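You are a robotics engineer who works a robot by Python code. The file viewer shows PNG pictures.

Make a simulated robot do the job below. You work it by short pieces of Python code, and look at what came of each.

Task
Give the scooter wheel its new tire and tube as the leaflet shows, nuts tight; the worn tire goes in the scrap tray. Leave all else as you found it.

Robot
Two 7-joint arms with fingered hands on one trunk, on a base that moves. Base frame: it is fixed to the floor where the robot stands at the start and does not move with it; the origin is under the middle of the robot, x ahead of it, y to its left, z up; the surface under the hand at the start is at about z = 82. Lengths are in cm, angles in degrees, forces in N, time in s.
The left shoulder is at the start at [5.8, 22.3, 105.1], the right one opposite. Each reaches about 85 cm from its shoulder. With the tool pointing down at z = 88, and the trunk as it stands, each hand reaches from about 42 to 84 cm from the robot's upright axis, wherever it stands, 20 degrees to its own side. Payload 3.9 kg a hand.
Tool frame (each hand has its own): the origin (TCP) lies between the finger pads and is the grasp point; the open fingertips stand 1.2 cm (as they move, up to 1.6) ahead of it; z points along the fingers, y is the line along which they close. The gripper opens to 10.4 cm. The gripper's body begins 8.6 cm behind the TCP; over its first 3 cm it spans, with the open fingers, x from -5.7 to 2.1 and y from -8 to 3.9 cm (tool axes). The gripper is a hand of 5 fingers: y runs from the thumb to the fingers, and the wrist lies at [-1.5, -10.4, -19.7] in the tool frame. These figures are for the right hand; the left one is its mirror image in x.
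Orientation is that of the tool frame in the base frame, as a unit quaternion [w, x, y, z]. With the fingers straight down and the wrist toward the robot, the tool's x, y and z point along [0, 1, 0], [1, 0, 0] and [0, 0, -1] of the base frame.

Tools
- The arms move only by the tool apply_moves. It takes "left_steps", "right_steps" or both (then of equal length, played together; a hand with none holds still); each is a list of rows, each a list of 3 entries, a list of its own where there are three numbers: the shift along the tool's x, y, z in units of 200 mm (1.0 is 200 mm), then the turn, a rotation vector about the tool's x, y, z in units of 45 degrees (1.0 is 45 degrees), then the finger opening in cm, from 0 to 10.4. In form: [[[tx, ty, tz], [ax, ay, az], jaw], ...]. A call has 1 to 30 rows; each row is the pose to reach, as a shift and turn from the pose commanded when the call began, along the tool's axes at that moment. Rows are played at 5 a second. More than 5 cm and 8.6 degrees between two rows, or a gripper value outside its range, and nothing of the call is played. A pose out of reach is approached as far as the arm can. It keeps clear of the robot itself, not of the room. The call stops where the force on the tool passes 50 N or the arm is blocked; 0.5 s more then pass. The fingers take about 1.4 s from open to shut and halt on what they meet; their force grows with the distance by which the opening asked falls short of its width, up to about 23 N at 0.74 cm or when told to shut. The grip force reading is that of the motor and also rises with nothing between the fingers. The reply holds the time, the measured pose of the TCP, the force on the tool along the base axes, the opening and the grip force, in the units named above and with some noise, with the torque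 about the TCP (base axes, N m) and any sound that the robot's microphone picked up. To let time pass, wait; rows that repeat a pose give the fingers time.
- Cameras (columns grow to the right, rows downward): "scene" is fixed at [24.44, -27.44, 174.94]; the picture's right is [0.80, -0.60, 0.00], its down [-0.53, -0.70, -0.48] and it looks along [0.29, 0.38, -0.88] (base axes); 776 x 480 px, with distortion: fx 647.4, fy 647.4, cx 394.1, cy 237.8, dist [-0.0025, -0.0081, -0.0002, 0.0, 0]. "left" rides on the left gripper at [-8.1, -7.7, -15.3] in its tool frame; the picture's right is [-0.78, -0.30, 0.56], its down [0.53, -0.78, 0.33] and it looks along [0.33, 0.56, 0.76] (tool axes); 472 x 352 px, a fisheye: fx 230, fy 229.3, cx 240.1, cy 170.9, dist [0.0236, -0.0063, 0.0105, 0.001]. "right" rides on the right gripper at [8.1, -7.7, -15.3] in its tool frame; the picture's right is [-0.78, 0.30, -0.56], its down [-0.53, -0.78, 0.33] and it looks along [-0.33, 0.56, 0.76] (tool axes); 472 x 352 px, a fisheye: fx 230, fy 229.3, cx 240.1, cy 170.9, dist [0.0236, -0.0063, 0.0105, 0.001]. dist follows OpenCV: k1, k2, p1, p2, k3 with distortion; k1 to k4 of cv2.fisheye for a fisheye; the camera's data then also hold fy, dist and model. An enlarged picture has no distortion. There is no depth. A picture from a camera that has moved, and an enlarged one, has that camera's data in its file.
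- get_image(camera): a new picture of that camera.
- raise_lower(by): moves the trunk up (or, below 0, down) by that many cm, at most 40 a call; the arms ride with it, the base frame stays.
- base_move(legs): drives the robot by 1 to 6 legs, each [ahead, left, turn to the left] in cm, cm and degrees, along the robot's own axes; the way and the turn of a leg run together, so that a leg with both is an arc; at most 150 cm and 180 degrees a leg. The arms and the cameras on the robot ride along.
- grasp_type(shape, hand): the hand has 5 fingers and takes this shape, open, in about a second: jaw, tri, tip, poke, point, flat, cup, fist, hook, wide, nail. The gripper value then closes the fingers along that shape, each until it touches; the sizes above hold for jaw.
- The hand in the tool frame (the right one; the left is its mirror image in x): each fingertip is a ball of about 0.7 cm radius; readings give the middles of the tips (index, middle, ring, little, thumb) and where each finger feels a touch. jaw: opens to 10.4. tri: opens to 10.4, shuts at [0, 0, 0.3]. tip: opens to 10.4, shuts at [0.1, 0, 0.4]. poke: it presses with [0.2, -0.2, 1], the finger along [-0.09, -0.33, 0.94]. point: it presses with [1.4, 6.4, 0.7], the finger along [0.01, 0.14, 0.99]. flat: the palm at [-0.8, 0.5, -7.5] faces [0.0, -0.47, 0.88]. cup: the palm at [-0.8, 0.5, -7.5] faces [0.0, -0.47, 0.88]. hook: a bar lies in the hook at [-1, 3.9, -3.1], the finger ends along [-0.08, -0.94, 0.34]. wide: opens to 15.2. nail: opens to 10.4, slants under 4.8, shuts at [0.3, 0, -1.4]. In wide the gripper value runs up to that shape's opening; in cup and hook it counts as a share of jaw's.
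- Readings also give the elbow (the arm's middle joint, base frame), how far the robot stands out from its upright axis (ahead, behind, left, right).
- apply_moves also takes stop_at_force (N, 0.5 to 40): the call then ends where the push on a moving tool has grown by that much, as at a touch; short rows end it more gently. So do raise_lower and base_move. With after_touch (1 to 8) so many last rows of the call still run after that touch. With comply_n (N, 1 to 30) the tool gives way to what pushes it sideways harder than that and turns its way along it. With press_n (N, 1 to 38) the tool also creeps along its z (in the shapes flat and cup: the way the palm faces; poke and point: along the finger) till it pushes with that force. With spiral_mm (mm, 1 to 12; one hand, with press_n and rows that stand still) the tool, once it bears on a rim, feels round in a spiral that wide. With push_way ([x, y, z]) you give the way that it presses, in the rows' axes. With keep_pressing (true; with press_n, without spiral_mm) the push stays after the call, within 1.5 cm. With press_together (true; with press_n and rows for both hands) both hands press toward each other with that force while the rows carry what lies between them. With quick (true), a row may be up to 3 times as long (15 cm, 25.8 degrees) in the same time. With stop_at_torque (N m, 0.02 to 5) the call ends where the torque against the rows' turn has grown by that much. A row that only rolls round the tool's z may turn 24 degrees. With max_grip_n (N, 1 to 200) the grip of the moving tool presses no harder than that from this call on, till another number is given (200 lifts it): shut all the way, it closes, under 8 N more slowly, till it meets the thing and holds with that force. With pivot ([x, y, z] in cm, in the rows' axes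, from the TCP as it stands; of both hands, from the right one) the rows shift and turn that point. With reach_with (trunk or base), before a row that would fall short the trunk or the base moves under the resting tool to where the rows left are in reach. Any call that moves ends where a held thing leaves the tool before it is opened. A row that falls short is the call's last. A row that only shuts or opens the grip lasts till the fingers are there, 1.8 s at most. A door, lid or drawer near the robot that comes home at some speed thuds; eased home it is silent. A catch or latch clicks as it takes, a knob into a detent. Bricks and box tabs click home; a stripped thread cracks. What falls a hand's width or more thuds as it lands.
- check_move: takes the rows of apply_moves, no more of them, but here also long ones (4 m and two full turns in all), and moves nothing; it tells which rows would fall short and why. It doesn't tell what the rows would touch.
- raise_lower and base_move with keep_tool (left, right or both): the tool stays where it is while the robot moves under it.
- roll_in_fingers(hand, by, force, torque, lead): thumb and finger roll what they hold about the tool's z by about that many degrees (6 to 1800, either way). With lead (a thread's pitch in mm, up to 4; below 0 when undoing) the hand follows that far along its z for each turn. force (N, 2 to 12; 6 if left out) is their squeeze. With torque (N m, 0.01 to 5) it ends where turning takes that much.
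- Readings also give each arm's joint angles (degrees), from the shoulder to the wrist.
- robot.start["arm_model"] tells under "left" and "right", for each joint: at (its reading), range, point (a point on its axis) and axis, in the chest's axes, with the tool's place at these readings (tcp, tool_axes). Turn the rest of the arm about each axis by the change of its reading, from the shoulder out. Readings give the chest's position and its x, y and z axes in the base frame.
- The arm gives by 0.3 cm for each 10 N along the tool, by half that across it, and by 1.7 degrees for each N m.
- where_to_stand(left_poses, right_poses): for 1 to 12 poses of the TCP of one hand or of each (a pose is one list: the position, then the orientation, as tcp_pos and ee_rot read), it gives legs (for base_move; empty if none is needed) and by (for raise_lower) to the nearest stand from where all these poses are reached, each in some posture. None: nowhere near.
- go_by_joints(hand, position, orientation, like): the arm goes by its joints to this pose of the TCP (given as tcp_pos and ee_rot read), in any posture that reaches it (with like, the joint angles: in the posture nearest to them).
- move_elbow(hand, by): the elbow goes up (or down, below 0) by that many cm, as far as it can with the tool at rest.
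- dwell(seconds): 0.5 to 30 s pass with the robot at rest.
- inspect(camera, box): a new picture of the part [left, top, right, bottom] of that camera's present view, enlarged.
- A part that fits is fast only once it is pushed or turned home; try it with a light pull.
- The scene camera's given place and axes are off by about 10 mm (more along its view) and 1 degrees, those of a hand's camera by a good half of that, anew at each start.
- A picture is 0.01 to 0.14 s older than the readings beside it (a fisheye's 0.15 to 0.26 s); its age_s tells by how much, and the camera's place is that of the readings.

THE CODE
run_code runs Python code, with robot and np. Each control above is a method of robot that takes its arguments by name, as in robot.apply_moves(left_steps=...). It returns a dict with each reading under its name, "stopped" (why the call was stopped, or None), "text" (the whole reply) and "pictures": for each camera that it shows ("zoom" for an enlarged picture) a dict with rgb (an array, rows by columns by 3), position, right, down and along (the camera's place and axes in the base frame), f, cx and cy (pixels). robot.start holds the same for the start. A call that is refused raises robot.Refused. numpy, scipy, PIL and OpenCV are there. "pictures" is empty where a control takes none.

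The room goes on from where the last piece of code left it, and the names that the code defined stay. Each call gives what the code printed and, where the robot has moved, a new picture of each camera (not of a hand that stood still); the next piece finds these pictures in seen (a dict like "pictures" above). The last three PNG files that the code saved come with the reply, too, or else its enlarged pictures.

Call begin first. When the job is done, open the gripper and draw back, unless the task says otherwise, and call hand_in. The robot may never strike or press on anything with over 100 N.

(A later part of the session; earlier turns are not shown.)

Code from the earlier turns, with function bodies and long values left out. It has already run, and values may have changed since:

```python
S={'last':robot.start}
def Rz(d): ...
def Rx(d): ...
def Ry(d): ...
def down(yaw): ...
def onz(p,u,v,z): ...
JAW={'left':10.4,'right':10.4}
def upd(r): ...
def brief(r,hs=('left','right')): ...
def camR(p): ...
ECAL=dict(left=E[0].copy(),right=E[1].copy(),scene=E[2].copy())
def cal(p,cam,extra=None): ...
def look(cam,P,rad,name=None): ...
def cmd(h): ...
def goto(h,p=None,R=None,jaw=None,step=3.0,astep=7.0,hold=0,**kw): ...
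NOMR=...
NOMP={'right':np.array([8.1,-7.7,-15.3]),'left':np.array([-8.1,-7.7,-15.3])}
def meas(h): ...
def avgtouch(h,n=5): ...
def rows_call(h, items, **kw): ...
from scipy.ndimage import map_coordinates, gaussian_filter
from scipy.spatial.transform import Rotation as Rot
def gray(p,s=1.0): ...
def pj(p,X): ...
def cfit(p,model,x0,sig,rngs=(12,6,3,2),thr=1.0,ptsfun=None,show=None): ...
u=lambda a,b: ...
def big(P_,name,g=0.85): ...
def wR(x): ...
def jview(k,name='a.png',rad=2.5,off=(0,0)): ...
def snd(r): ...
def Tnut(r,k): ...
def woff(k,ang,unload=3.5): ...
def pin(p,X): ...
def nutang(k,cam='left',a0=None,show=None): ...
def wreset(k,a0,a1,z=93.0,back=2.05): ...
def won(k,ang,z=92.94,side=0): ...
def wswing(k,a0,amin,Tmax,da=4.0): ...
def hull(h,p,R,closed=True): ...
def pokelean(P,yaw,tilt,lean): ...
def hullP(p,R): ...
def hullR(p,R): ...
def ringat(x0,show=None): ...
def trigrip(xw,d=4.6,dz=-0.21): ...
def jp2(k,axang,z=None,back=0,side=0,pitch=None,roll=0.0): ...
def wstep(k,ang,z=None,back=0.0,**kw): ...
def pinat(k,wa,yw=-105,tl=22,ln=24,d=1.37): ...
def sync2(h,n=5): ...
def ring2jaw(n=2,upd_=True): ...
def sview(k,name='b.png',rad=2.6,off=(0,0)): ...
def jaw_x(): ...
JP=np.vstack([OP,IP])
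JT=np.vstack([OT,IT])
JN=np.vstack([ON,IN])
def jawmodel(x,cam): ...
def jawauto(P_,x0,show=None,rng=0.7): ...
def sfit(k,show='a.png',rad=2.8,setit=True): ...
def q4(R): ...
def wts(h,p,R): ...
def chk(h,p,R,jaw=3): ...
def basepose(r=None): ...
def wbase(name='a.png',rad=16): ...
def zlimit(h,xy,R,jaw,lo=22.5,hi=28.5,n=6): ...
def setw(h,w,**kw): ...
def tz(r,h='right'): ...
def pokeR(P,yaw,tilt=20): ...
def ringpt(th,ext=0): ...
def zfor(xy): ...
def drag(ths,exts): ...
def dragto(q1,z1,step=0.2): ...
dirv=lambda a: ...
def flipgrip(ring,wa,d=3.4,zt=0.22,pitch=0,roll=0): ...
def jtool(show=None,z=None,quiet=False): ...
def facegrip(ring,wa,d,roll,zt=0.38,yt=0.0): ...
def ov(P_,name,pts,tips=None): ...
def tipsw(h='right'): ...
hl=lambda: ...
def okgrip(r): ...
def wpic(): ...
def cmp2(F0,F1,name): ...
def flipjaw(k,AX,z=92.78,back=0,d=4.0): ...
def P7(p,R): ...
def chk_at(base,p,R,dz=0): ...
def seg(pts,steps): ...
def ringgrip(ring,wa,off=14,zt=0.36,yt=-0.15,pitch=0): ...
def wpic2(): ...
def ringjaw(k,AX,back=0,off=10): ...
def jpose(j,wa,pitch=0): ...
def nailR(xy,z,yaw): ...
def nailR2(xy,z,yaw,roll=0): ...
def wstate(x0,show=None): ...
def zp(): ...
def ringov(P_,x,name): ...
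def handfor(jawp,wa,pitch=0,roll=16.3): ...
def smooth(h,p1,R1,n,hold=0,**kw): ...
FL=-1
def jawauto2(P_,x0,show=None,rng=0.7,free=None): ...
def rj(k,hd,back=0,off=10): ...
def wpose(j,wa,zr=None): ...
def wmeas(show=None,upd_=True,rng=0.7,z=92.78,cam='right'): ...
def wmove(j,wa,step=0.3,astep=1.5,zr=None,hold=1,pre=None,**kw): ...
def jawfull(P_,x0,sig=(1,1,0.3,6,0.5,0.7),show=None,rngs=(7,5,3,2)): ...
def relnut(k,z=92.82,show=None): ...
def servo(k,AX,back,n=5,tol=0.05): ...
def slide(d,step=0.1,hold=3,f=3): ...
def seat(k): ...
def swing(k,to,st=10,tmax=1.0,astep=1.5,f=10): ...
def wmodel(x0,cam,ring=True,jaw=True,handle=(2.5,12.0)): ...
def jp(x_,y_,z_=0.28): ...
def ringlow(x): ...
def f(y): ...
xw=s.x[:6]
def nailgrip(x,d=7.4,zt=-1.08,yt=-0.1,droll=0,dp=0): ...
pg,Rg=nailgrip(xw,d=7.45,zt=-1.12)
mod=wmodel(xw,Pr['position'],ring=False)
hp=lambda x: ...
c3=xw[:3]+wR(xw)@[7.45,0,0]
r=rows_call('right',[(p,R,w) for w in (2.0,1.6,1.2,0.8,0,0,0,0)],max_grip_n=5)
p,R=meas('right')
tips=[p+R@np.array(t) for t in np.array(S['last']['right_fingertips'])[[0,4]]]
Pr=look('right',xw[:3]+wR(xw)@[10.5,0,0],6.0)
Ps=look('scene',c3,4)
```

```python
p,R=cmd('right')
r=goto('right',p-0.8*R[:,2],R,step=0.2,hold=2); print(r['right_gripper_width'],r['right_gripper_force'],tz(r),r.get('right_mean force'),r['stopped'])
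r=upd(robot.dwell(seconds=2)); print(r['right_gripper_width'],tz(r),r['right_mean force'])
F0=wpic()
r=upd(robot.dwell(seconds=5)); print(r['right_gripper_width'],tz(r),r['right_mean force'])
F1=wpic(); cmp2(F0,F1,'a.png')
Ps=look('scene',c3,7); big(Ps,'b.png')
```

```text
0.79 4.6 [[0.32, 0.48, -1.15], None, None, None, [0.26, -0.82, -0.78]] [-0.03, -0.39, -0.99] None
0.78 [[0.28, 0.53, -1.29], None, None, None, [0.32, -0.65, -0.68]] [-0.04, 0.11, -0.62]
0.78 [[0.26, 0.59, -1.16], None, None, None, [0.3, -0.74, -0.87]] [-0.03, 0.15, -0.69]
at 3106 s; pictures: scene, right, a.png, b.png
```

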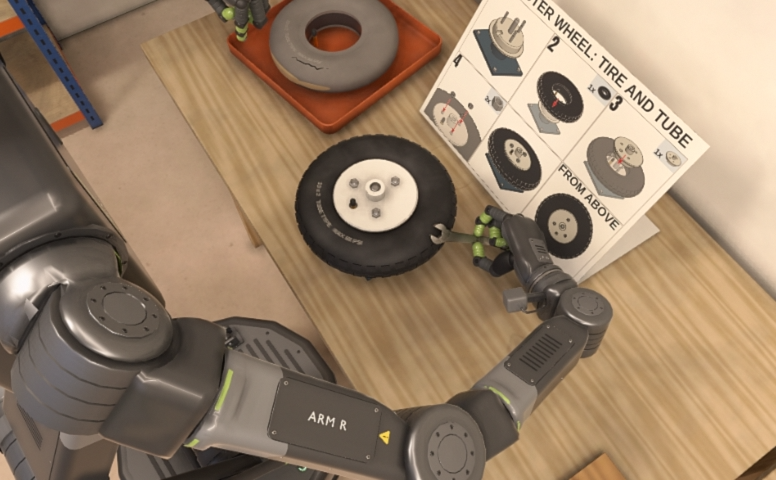

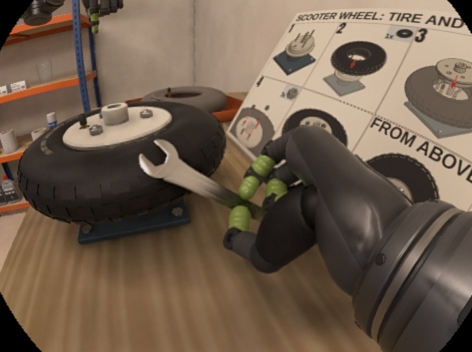

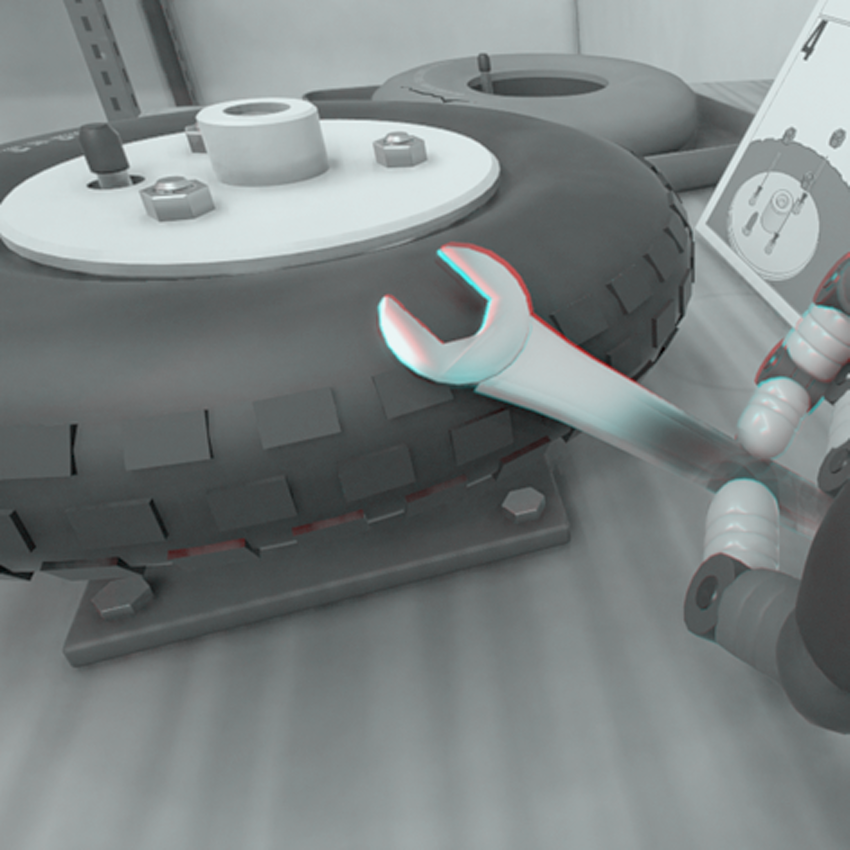

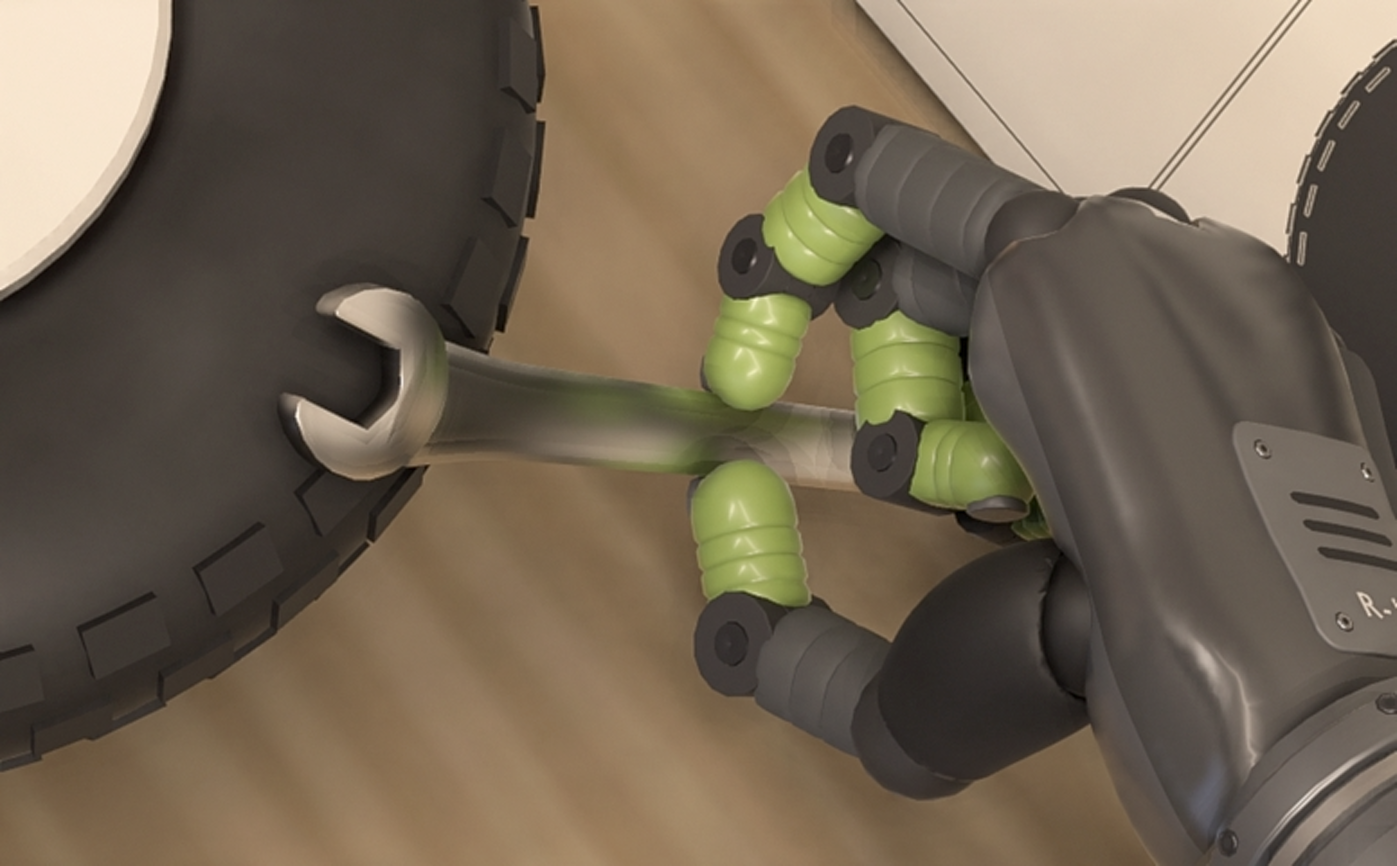

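```python
p,R=cmd('right')
r=smooth('right',p+[0.2,-4.5,0.3],R,8); print(r['right_gripper_width'],tz(r),r['stopped'])
Rl=down(60)@Rx(-1.5)
if not r['stopped']:
    r=smooth('right',[61,-6,85.0],Rl,20); print(r['right_gripper_width'],tz(r),r['stopped'])
    r=smooth('right',[61,-6,83.0],Rl,6,hold=2); print(r['right_gripper_width'],tz(r),r['stopped'],r.get('right_mean force'))
F0=wpic()
r=upd(robot.dwell(seconds=6)); print(r['right_gripper_width'],tz(r),r['right_mean force']); brief(r,['right'])
F1=wpic(); cmp2(F0,F1,'a.png')
Ps=look('scene',[61,-6,84],9); big(Ps,'b.png')
```

```text
0.78 [[0.29, 0.61, -1.09], None, None, None, [0.25, -0.67, -0.78]] None
0.78 [[0.4, 0.59, -1.01], None, None, None, [0.16, -0.67, -0.75]] None
0.79 [[0.22, 0.59, -0.96], None, None, None, [0.08, -0.69, -0.71]] None [-0.11, -0.13, -0.75]
0.79 [[0.22, 0.53, -1.06], None, None, None, [0.07, -0.69, -0.82]] [0.13, 0.02, -0.55]
right pos [61.03 -6.02 83.09] z [ 0.011  0.02  -1.   ] yaw 60.0 F [0.1, -0.5, 0.0] T [-0.02, 0.04, -0.03] w 0.79 gf 5.0 J [48.4, 57.1, -70.8, 82.3, 101.9, -42.4, -53.2]
t 3120.2 stopped None ['right_touch: [[0.22, 0.53, -1.06], -, -, -, [0.07, -0.69, -0.82]]']
at 3120 s; pictures: scene, right, a.png, b.png
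```

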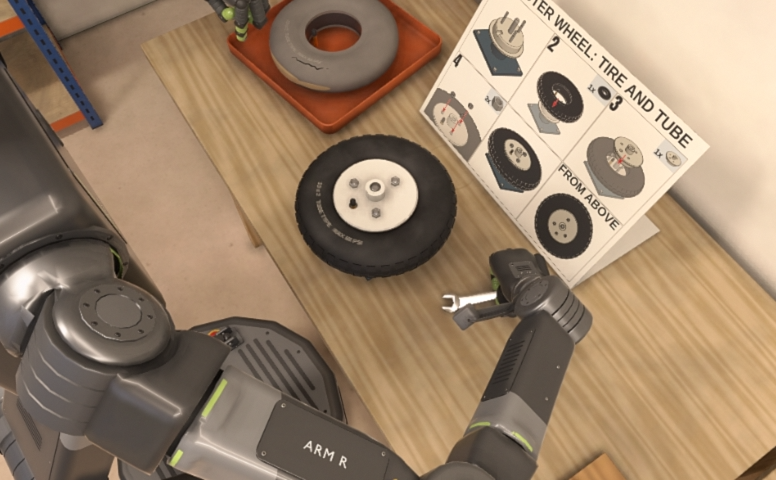

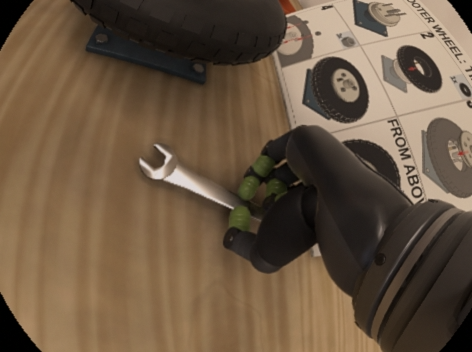

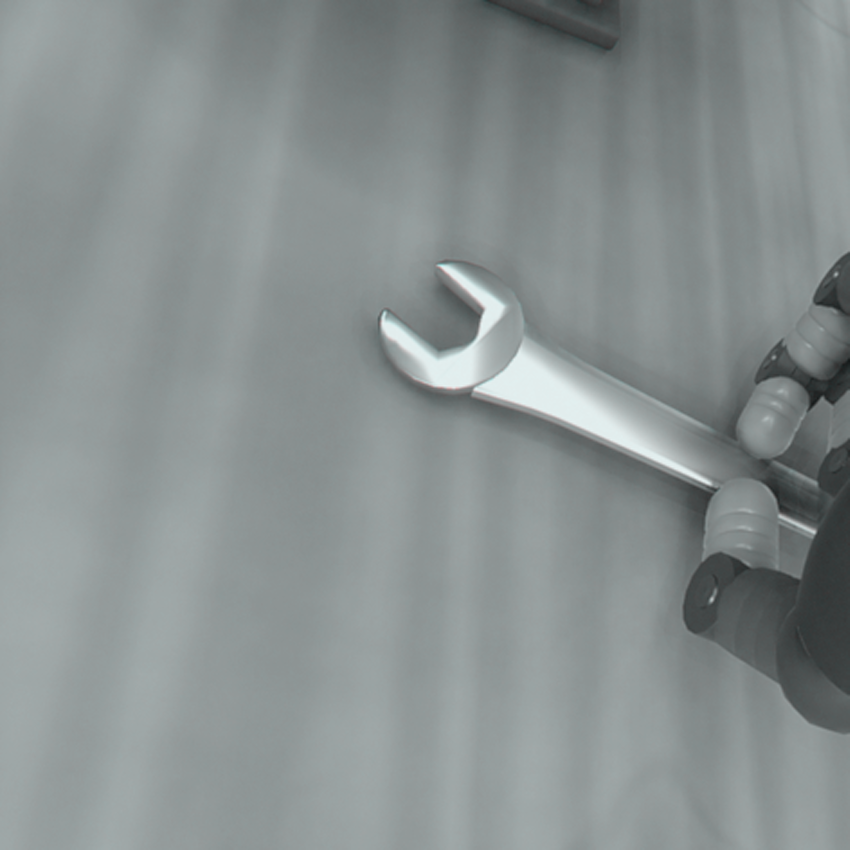

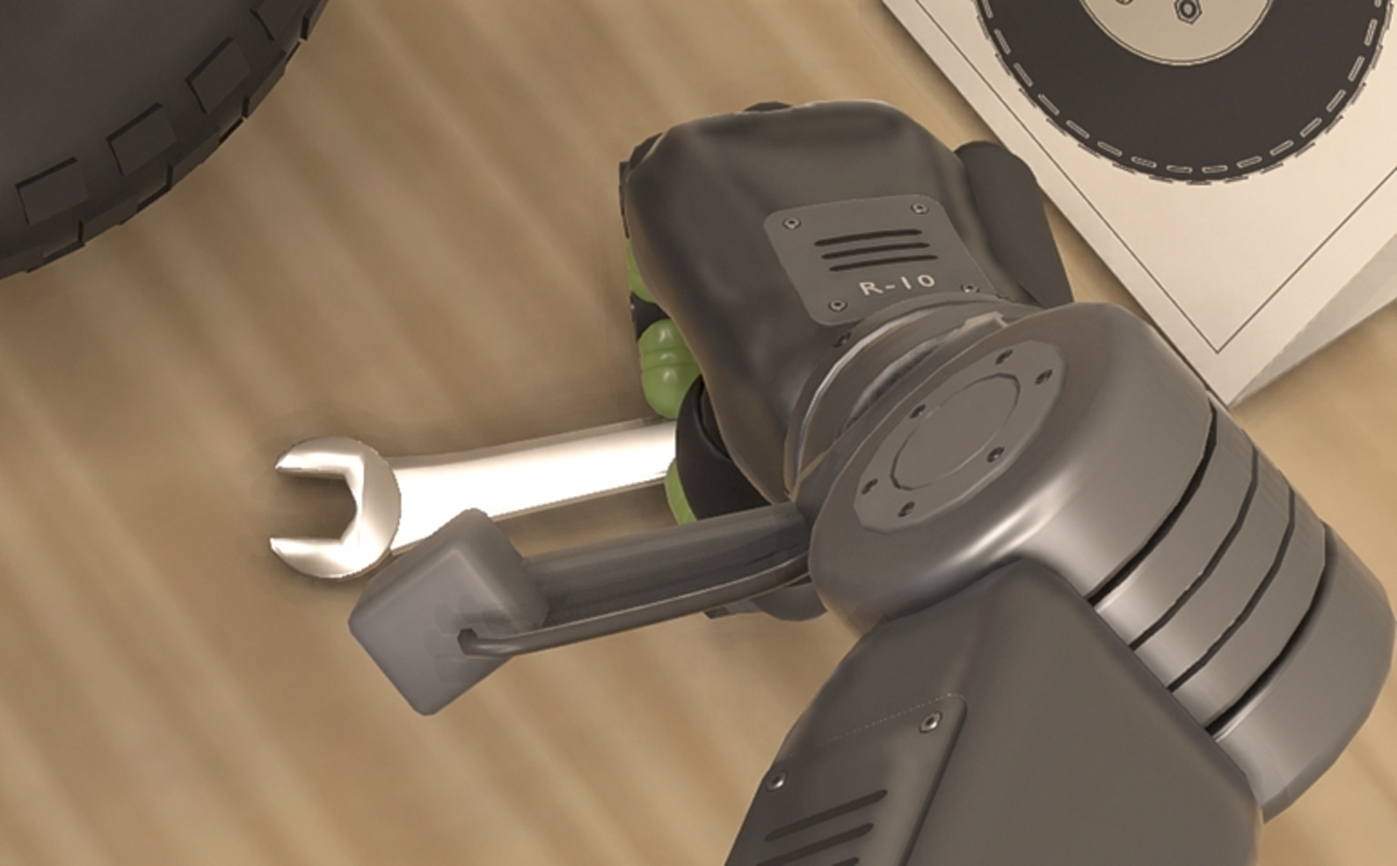

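```python
PINCH=np.array([0.25,-0.1,-0.92]); DJ=7.6
def inhand(a0=None,show=None,DJ0=None):
    # wrench pose with its handle through the pinch: a=[roll,pitch,yaw (tool-relative), slide, dy, dz]
    P_=cal(robot.inspect(camera='right',box=[125,120,255,235])['pictures']['zoom'],'right')
    Rt=camR(P_)@Rot.from_rotvec(-ECAL['right'][3:],degrees=True).as_matrix()@NOMR['right'].T
    pt=np.array(P_['position'])-camR(P_)@ECAL['right'][:3]-Rt@NOMP['right']
    D=np.diag([1.,-1,-1]); m=np.array([1,FL,1.])
    def frame(a):
        Rw_=D@Rz(a[2])@Ry(a[1])@Rx(a[0]); return PINCH+[0,a[4],a[5]]+Rw_@[a[3],0,0],Rw_
    a0=np.array(a0,float); jc,Rw_=frame(a0); v=(Rw_@Rz(15*FL)).T@(NOMP['right']-jc); vis=((JN*m)@v)>0.15*np.linalg.norm(v)
    M=np.vstack([JP*m+[0,0,.28],(JP*m)[vis]-[0,0,.28]])@Rz(15*FL).T; TT=np.vstack([JT*m,(JT*m)[vis]])@Rz(15*FL).T
    def mod(a):
        jc,Rw_=frame(a); return (M@Rw_.T+jc)@Rt.T+pt,TT@(Rt@Rw_).T,np.zeros(len(M))
    g=gray(P_); gy,gx=np.gradient(gaussian_filter(g,1.0)); best=[]
    for dp in np.arange(-12,12.1,1.5):
        for dyw in np.arange(-8,8.1,0.5):
            for ds in np.arange(-.3,.31,.1):
                a=a0+[0,dp,dyw,ds,0,0]; X,T,_=mod(a); uv=pj(P_,X); t=pj(P_,X+.01*T)-uv; t/=np.linalg.norm(t,axis=1)[:,None]; i=np.clip(np.round(uv).astype(int),0,np.array(g.shape[::-1])-1)
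                best.append((np.minimum(np.abs(-t[:,1]*gx[i[:,1],i[:,0]]+t[:,0]*gy[i[:,1],i[:,0]]),5).sum(),dp,dyw,ds))
    _,dp,dyw,ds=max(best); a,e,n,N_=cfit(P_,mod,a0+[0,dp,dyw,ds,0,0],[10,6,6,0.3,0.04,0.04],rngs=(6,4,3,2),thr=0.6,show=show)
    jc,Rw_=frame(a); print('inhand',a.round(2),'jaw in tool',jc.round(2),'e %.2f'%e,n,N_,' jaw base',(Rt@jc+pt).round(2)); return a,jc,Rw_
a,jc,Rwt=inhand([-14,5,0,7.6,0,0],'a.png')
p,R=cmd('right'); r=smooth('right',p+[0,0,2],R,6,hold=2); print(r['right_gripper_width'],tz(r),r.get('right_mean force'))
a,jc,Rwt=inhand(a)
r=upd(robot.dwell(seconds=5)); print(r['right_gripper_width'],tz(r),r['right_mean force'])
a,jc,Rwt=inhand(a,'b.png')
```

```text
inhand [-26.4    9.39  -0.79   7.6    0.01   0.  ] jaw in tool [7.75 0.01 0.32] e 0.58 72 91  jaw base [54.3  -2.2  82.69]
0.79 [[0.27, 0.58, -1.04], None, None, None, [0.23, -0.62, -0.85]] [0.16, -0.35, -0.77]
inhand [-12.75  10.59   0.26   7.58   0.    -0.  ] jaw in tool [ 7.7  -0.13  0.47] e 0.55 56 68  jaw base [54.16 -2.3  84.49]
0.79 [[0.26, 0.58, -1.0], None, None, None, [0.19, -0.61, -0.8]] [0.05, 0.0, -0.73]
inhand [-8.93  9.27  1.05  7.57  0.   -0.  ] jaw in tool [ 7.72 -0.23  0.3 ] e 0.59 75 94  jaw base [54.08 -2.38 84.65]
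at 3127 s; pictures: scene, right, a.png, b.png
```

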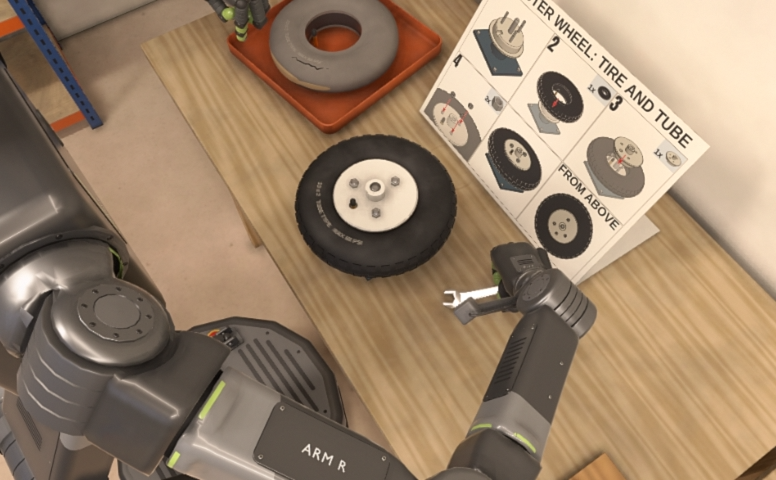

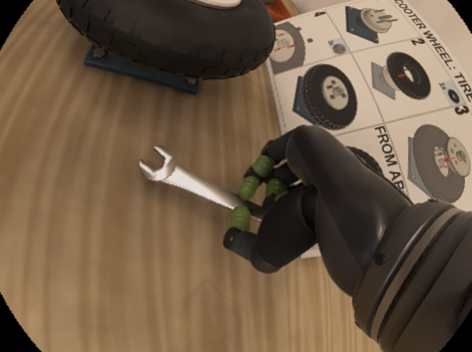

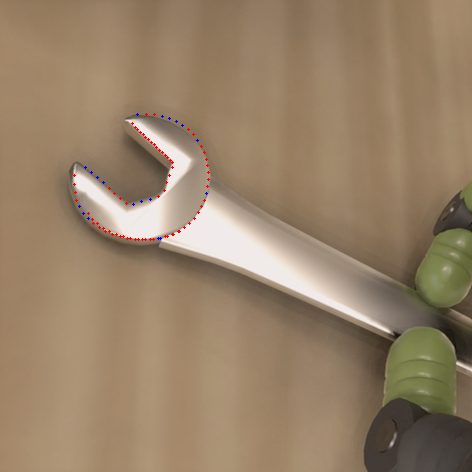

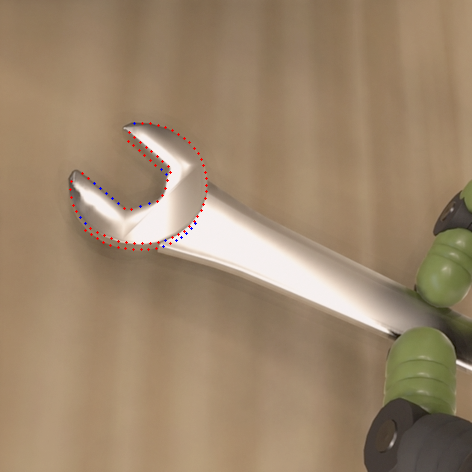

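```python
p,R=cmd('right')
Rn=Rot.from_rotvec(-10*np.r_[dirv(240),0],degrees=True).as_matrix()@R
print((Rn@Rwt)[:,0])
r=smooth('right',[61,-6,82.2],Rn,10,hold=2,stop_at_force=4); print(r['right_gripper_width'],tz(r),r.get('right_mean force'),r['stopped'])
a,jc,Rwt=inhand(a)
p,R=cmd('right')
for g_ in (8,12,16):
    r=rows_call('right',[(p,R,0)]*8,max_grip_n=g_); print(g_,'w',r['right_gripper_width'],'gf',r['right_gripper_force'],tz(r),r.get('right_mean force'),r['stopped'],[r['right_fingertips'][i] for i in (0,4)])
    if r['stopped'] or r['right_gripper_width']<0.15: break
    a,jc,Rwt=inhand(a,'a.png')
Ps=look('scene',[59,-5,83],6); big(Ps,'b.png')
```

```text
[-0.873  0.488  0.012]
0.79 [[0.26, 0.61, -0.99], None, None, None, [0.18, -0.6, -0.77]] [0.22, 0.32, -0.75] None
inhand [-25.99  12.11  -0.78   7.61   0.02   0.01] jaw in tool [7.69 0.03 0.68] e 0.49 72 95  jaw base [54.42 -2.09 82.86]
8 w 0.73 gf 8.4 [[0.44, 0.52, -1.07], None, None, None, [0.24, -0.71, -0.68]] [0.04, -0.19, -0.79] None [[0.26, 0.94, -1.36], [0.36, -1.23, -1.45]]
inhand [-19.48   9.4   -1.03   7.65   0.04  -0.  ] jaw in tool [7.79 0.07 0.32] e 0.75 66 77  jaw base [54.41 -2.06 83.23]
12 w 0.72 gf 12.2 [[0.33, 0.53, -1.08], None, None, None, [0.28, -0.69, -0.68]] [0.03, -0.22, -0.74] None [[0.26, 0.94, -1.36], [0.36, -1.23, -1.45]]
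inhand [-24.63   7.48  -0.42   7.65   0.04  -0.  ] jaw in tool [ 7.83 -0.    0.07] e 0.57 61 80  jaw base [54.38 -2.12 83.48]
16 w 0.5 gf 15.8 [[0.48, 0.47, -1.16], None, None, None, [0.26, -0.67, -0.66]] [-0.03, -0.05, -0.82] None [[0.45, 0.88, -1.39], [0.35, -1.2, -1.58]]
inhand [-31.07   5.65   0.5    7.7    0.08  -0.01] jaw in tool [ 7.92 -0.09 -0.18] e 0.54 58 68  jaw base [54.3  -2.18 83.74]
at 3135 s; pictures: scene, right, a.png, b.png
```

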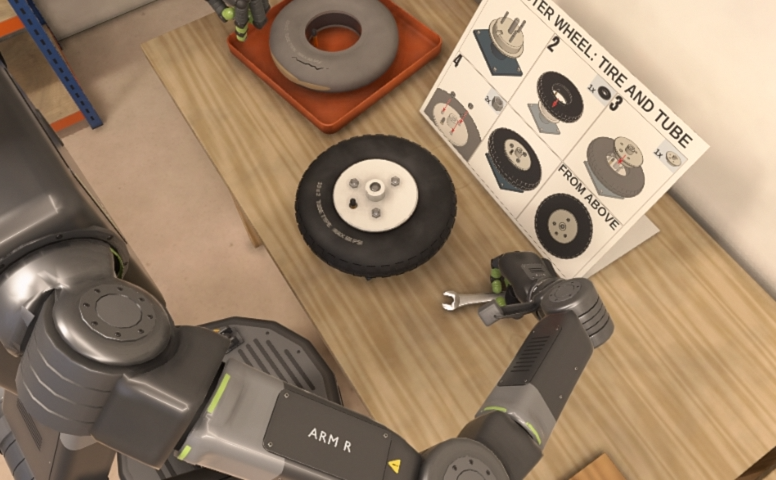

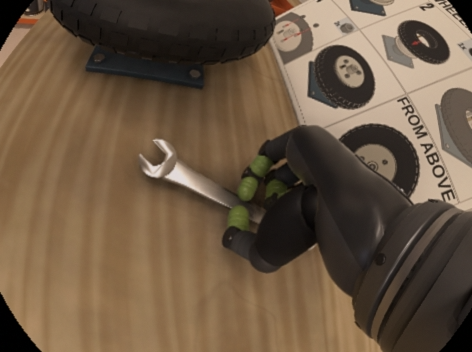

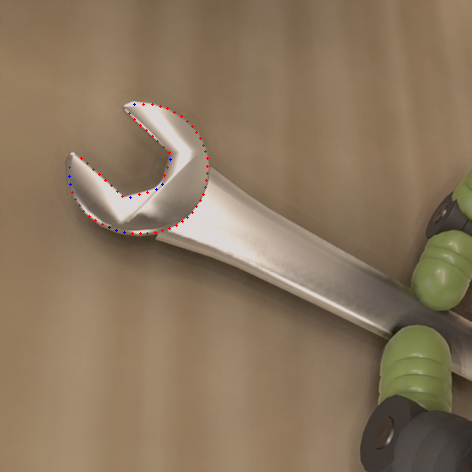

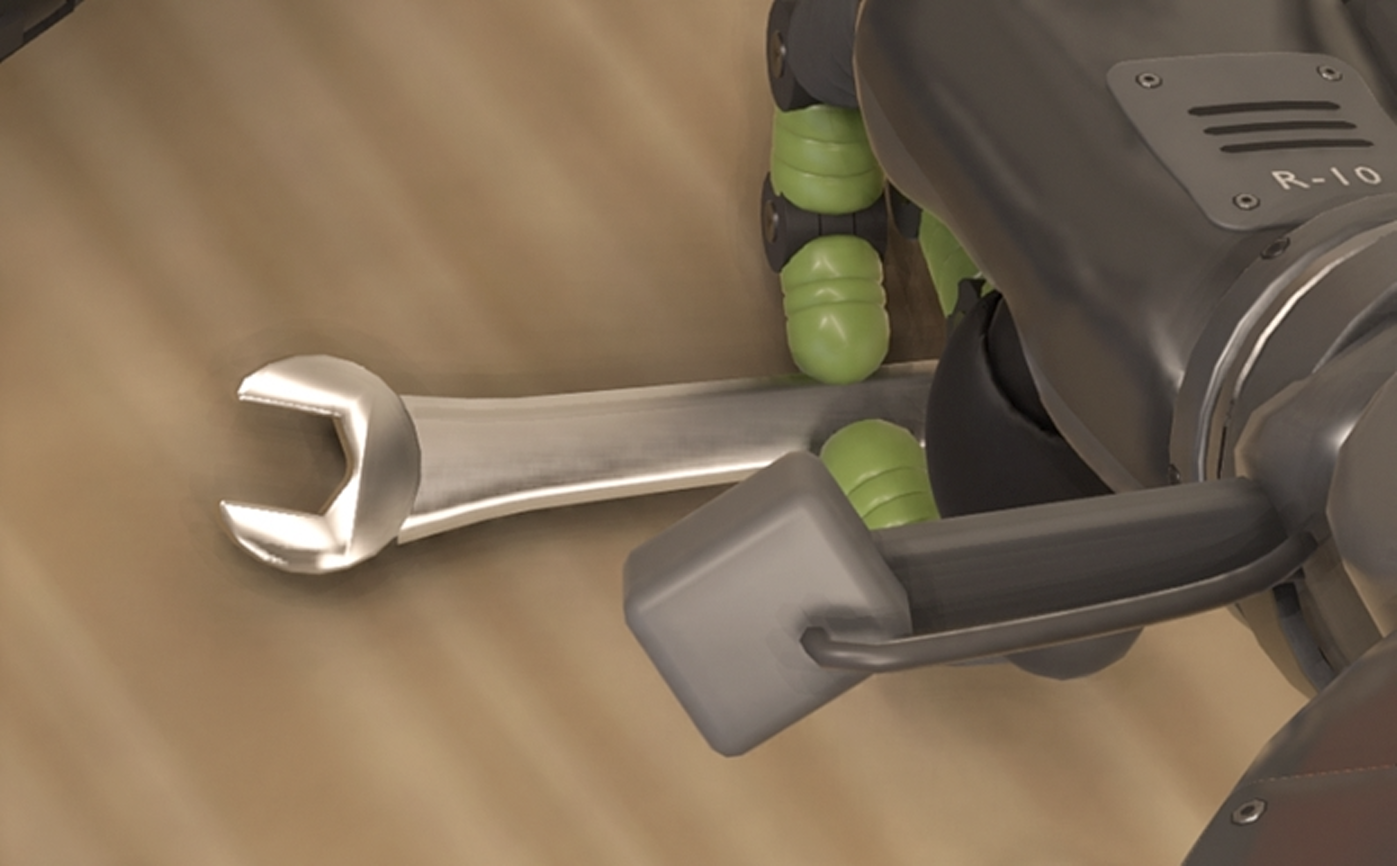

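```python
def tstate(r): print('w',r['right_gripper_width'],'gf',r['right_gripper_force'],tz(r),r.get('right_mean force'),r['stopped'])
Rn2=Rot.from_rotvec(-5*np.r_[dirv(240),0],degrees=True).as_matrix()@Rl
r=smooth('right',[61,-6,82.4],Rn2,5,hold=2); tstate(r)
F0=wpic()
for i in range(2):
    r=smooth('right',[61,-9,82.4],Rz(-20)@Rn2,10); r=smooth('right',[61,-6,82.4],Rn2,10,hold=2); tstate(r)
F1=wpic(); cmp2(F0,F1,'a.png'); a,jc,Rwt=inhand(a)
p,R=cmd('right')
if r['right_gripper_width']>0.15:
    r=rows_call('right',[(p,R,0)]*8,max_grip_n=22); tstate(r); a,jc,Rwt=inhand(a); F0=wpic()
    r=upd(robot.dwell(seconds=8)); tstate(r); F1=wpic(); cmp2(F0,F1,'b.png'); a,jc,Rwt=inhand(a,'c.png')
```

```text
w 0.48 gf 15.9 [[0.51, 0.47, -1.2], None, None, None, [0.48, -0.68, -0.72]] [-0.45, 0.24, -0.67] None
w 0.47 gf 15.8 [[0.5, 0.62, -1.16], None, None, None, [0.39, -0.64, -0.7]] [0.21, -0.04, -0.91] None
w 0.47 gf 16.2 [[0.46, 0.68, -1.12], None, None, None, [0.39, -0.71, -0.67]] [0.21, -0.13, -1.02] None
inhand [-16.32   4.83   2.12   7.77   0.14  -0.04] jaw in tool [ 7.98 -0.25 -0.31] e 0.58 66 68  jaw base [54.07 -2.19 83.48]
w 0.31 gf 21.7 [[0.31, 0.61, -1.23], None, None, None, [0.07, -0.61, -0.58]] [-0.05, -0.49, -0.65] None
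inhand [-25.79   6.66  -1.35   7.69   0.14  -0.05] jaw in tool [ 7.88  0.22 -0.07] e 0.58 83 87  jaw base [54.37 -1.83 83.25]
w 0.0 gf 22.5 None [0.04, -0.03, -0.15] None
inhand [-18.5   23.18  -0.71   8.09   0.13  -0.04] jaw in tool [7.68 0.12 2.22] e 0.70 16 68  jaw base [54.35 -1.84 80.97]
at 3157 s; pictures: scene, right, a.png, b.png, c.png
```

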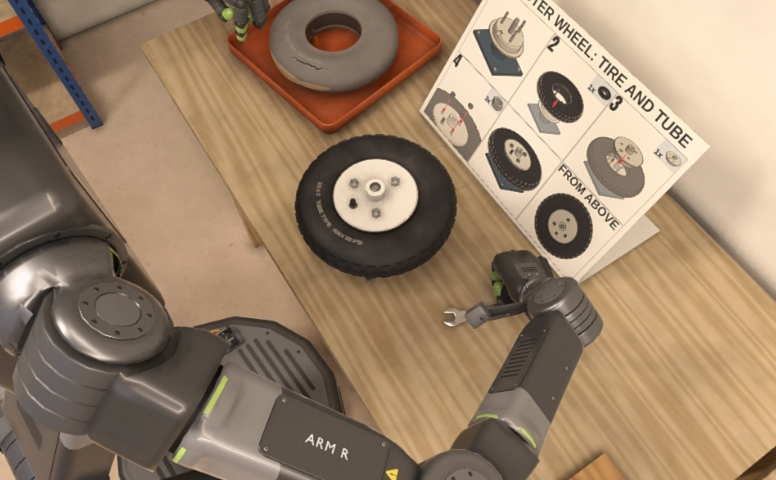

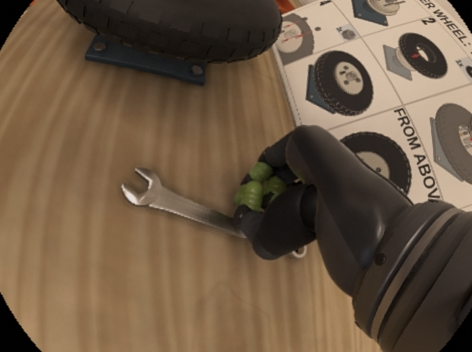

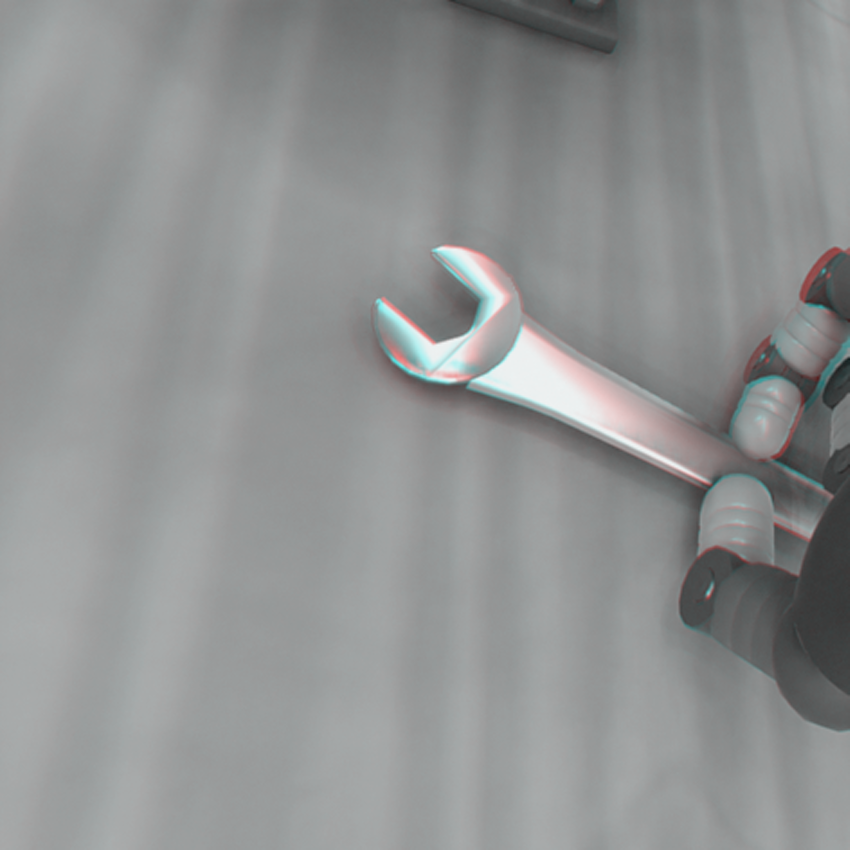

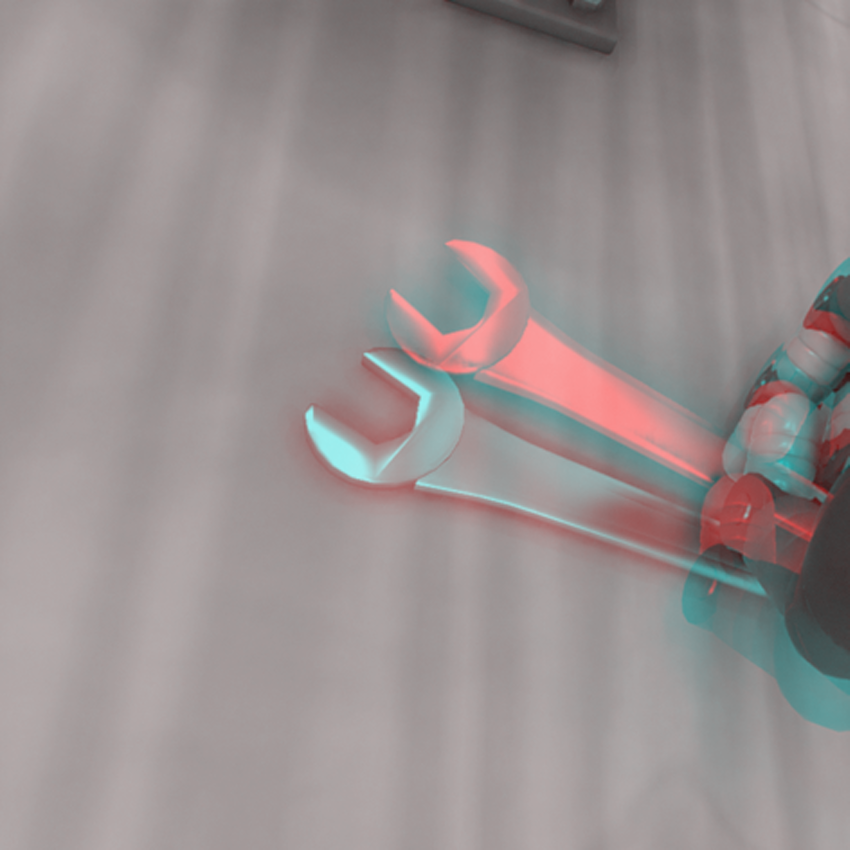

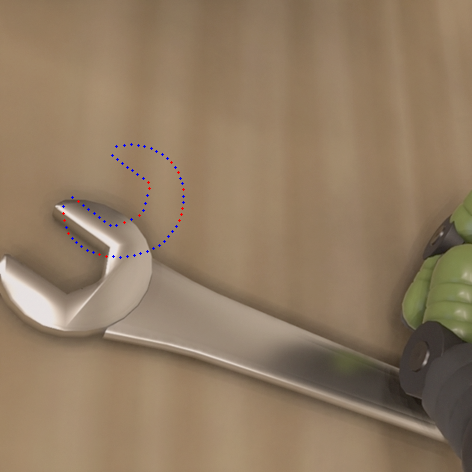

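```python
sync2('right',3); p,R=cmd('right')
r=goto('right',p+[0,0,3],down(66)@Rx(-1.5),step=0.6,astep=2)
r=setw('right',2.5,max_grip_n=5); r=setw('right',2.5); print(r['right_fingertips'])
P=look('right',[55,-4,82.3],7); big(P,'a.png')
Ps=look('scene',[57,-5,82.3],8); big(Ps,'b.png')
```

```text
[[0.2, 2.06, -1.36], [-0.83, -0.43, -4.69], [-2.58, -0.68, -5.5], [-3.56, -0.76, -6.19], [0.21, -1.96, -1.49]]
at 3163 s; pictures: scene, right, a.png, b.png
```

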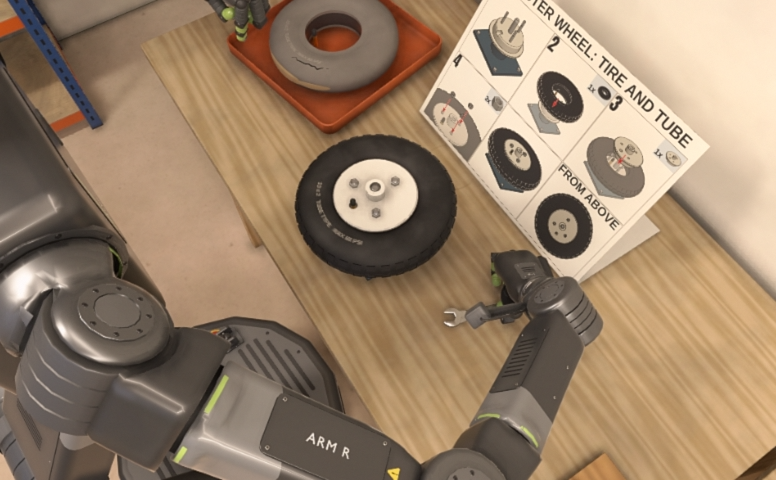

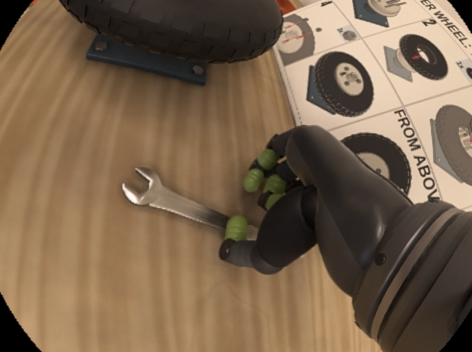

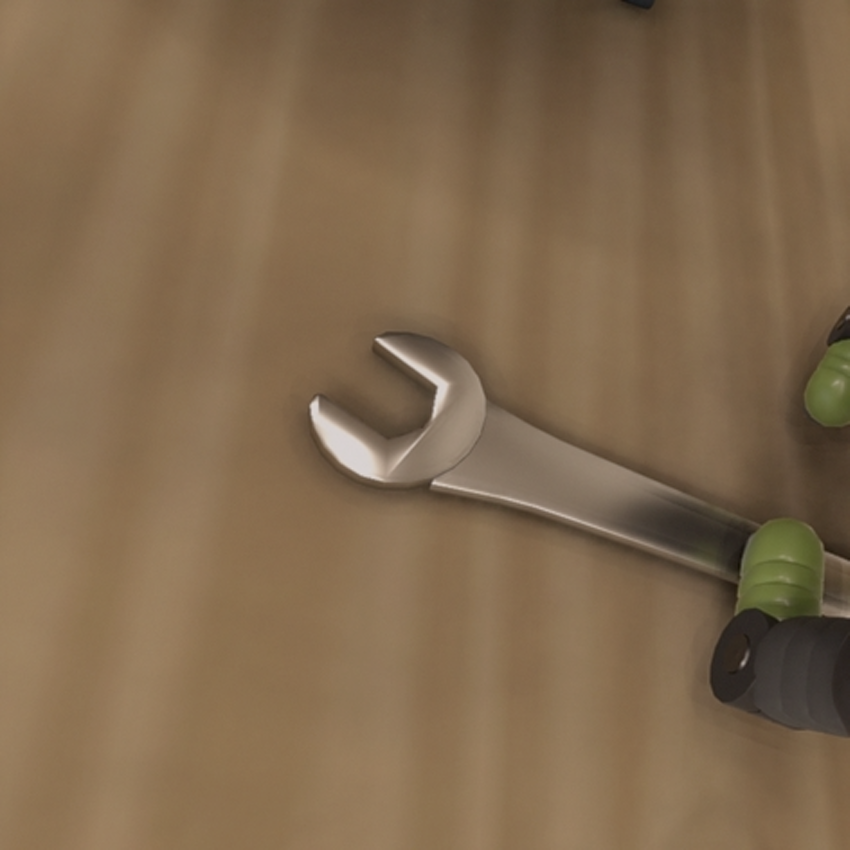

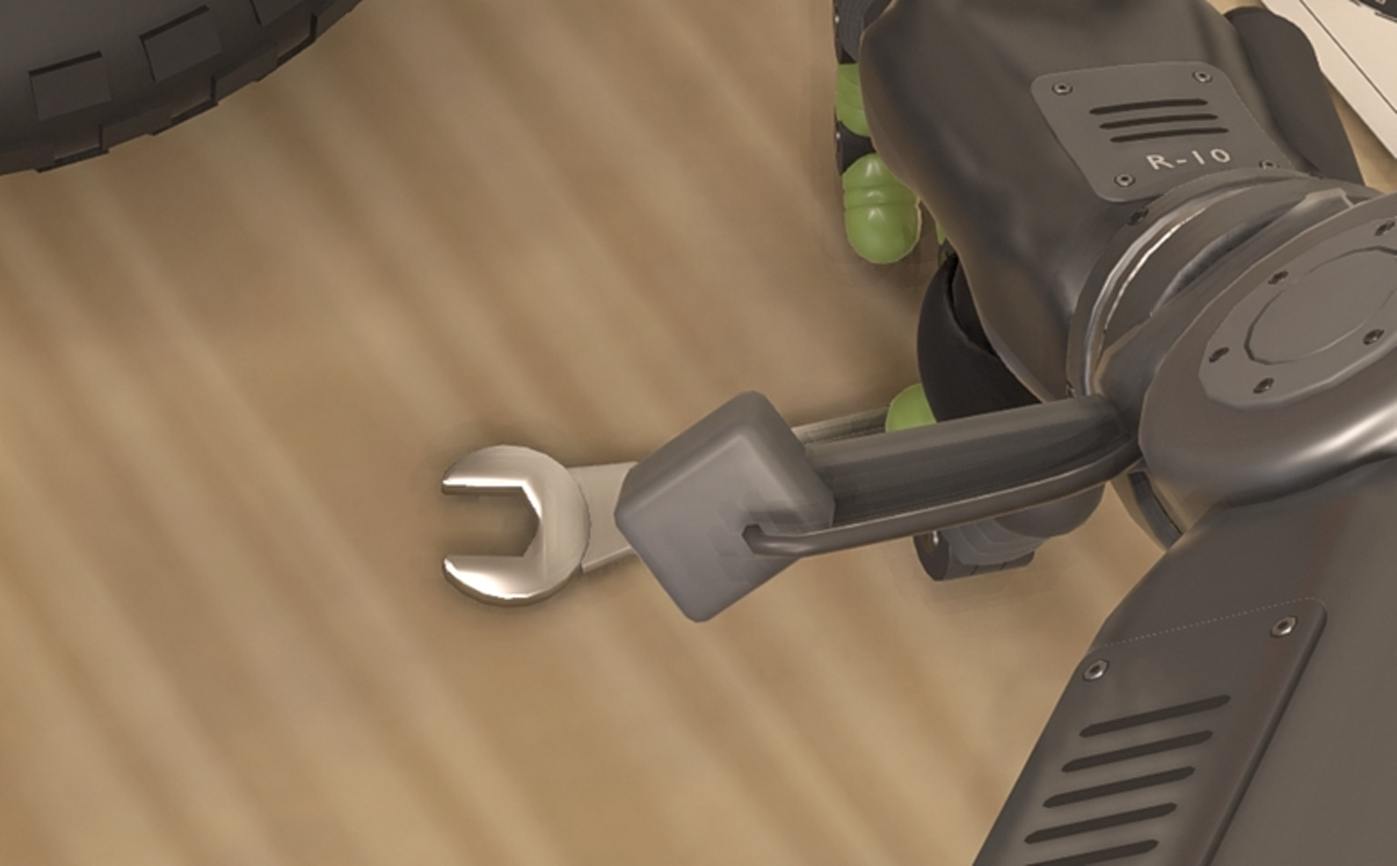

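```python
j0=onz(P,*u(400,410),82.56); print(j0)
Pz=look('right',j0,3); xj=jawauto2(Pz,[*j0[:2],82.29,0,0.6,158],show='a.png')
# direction from the handle edges
def handledir(P_,j,wa,z=82.36):
    def mod(y):
        R_=Rz(y[0]); X=np.array([np.r_[j,z]+R_@[-d,s_*hw(d)+y[1],0] for d in np.arange(3.6,6.3,0.15) for s_ in (-1,1)]); return X,np.tile(R_[:,0],(len(X),1)),np.zeros(len(X))
    hw=lambda d:0.68-0.025*(d-3.6)
    y,e,n,N_=cfit(P_,mod,[wa,0],[3,0.01],rngs=(6,4,3),thr=0.5,show='c.png'); print('handle dir',y,e,n,N_); return y[0]
wa=handledir(P,xj[:2],xj[5])
pts=[np.r_[xj[:2]-d*dirv(wa),82.56] for d in np.arange(0,16,1.)]
ov(P,'b.png',pts)
```

```text
[53.064 -4.269 82.56 ]
jaw [ 53.04  -4.1   82.29   0.     0.6  159.22] change [-0.03  0.17  1.22] e 1.02 76 96 score 259
handle dir [158.101  -0.001] 0.037101504367280554 18 36
at 3163 s; pictures: a.png, c.png, b.png
```

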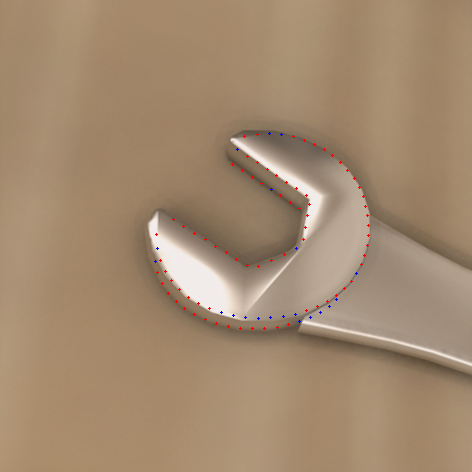

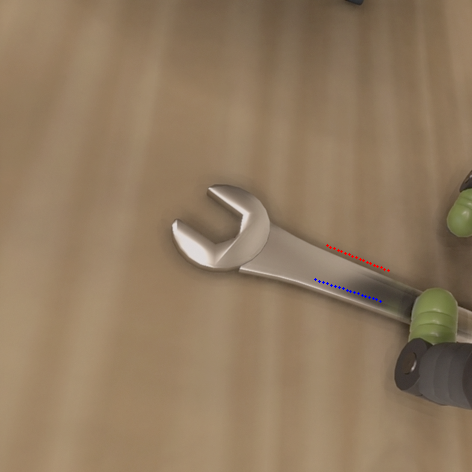

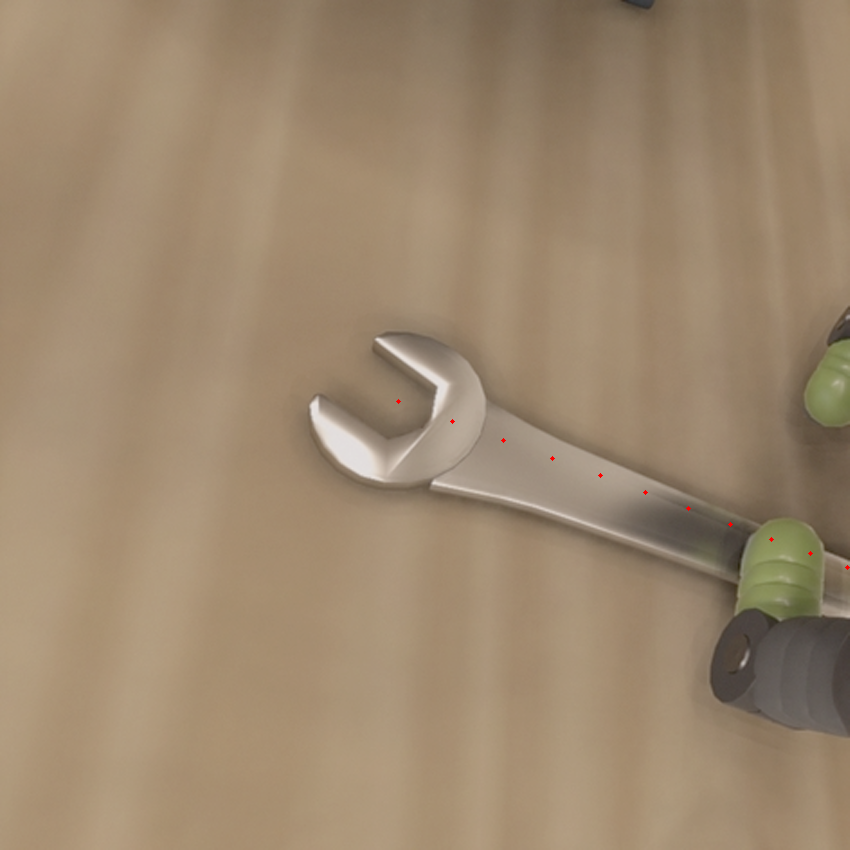

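```python
A1=onz(P,*u(735,514),82.45); A2=onz(P,*u(720,578),82.3); mid=(A1+A2)/2; print(A1,A2,np.linalg.norm(A1-A2))
Pz2=look('right',j0,3)
xs=[jawauto2(Pz2,[*xj[:2],82.29,0,0.6,w_]) for w_ in (158,160,162,164)]
j1=jawauto2(P,[*xj[:2],82.29,0,0.6,161])
v=j1[:2]-mid[:2]; wa=np.degrees(np.arctan2(v[1],v[0])); print(wa)
```

```text
[59.726 -6.466 82.45 ] [59.247 -7.76  82.3  ] 1.3875043346549187
jaw [ 53.04  -4.1   82.29   0.     0.6  159.02] change [-0.    0.    1.02] e 1.00 76 96 score 260
jaw [ 53.04  -4.1   82.29   0.     0.6  159.93] change [-0.    0.   -0.07] e 0.98 75 96 score 262
jaw [ 53.04  -4.1   82.29   0.     0.6  160.08] change [ 0.    0.   -1.92] e 0.87 71 95 score 250
jaw [ 53.04  -4.1   82.29   0.     0.6  160.64] change [ 0.   -0.   -3.36] e 0.93 68 96 score 256
jaw [ 53.02  -4.09  82.29   0.     0.6  160.17] change [-0.02  0.01 -0.83] e 0.59 69 95 score 271
154.96190904915272
at 3163 s; pictures: 5313_zoom.png
```

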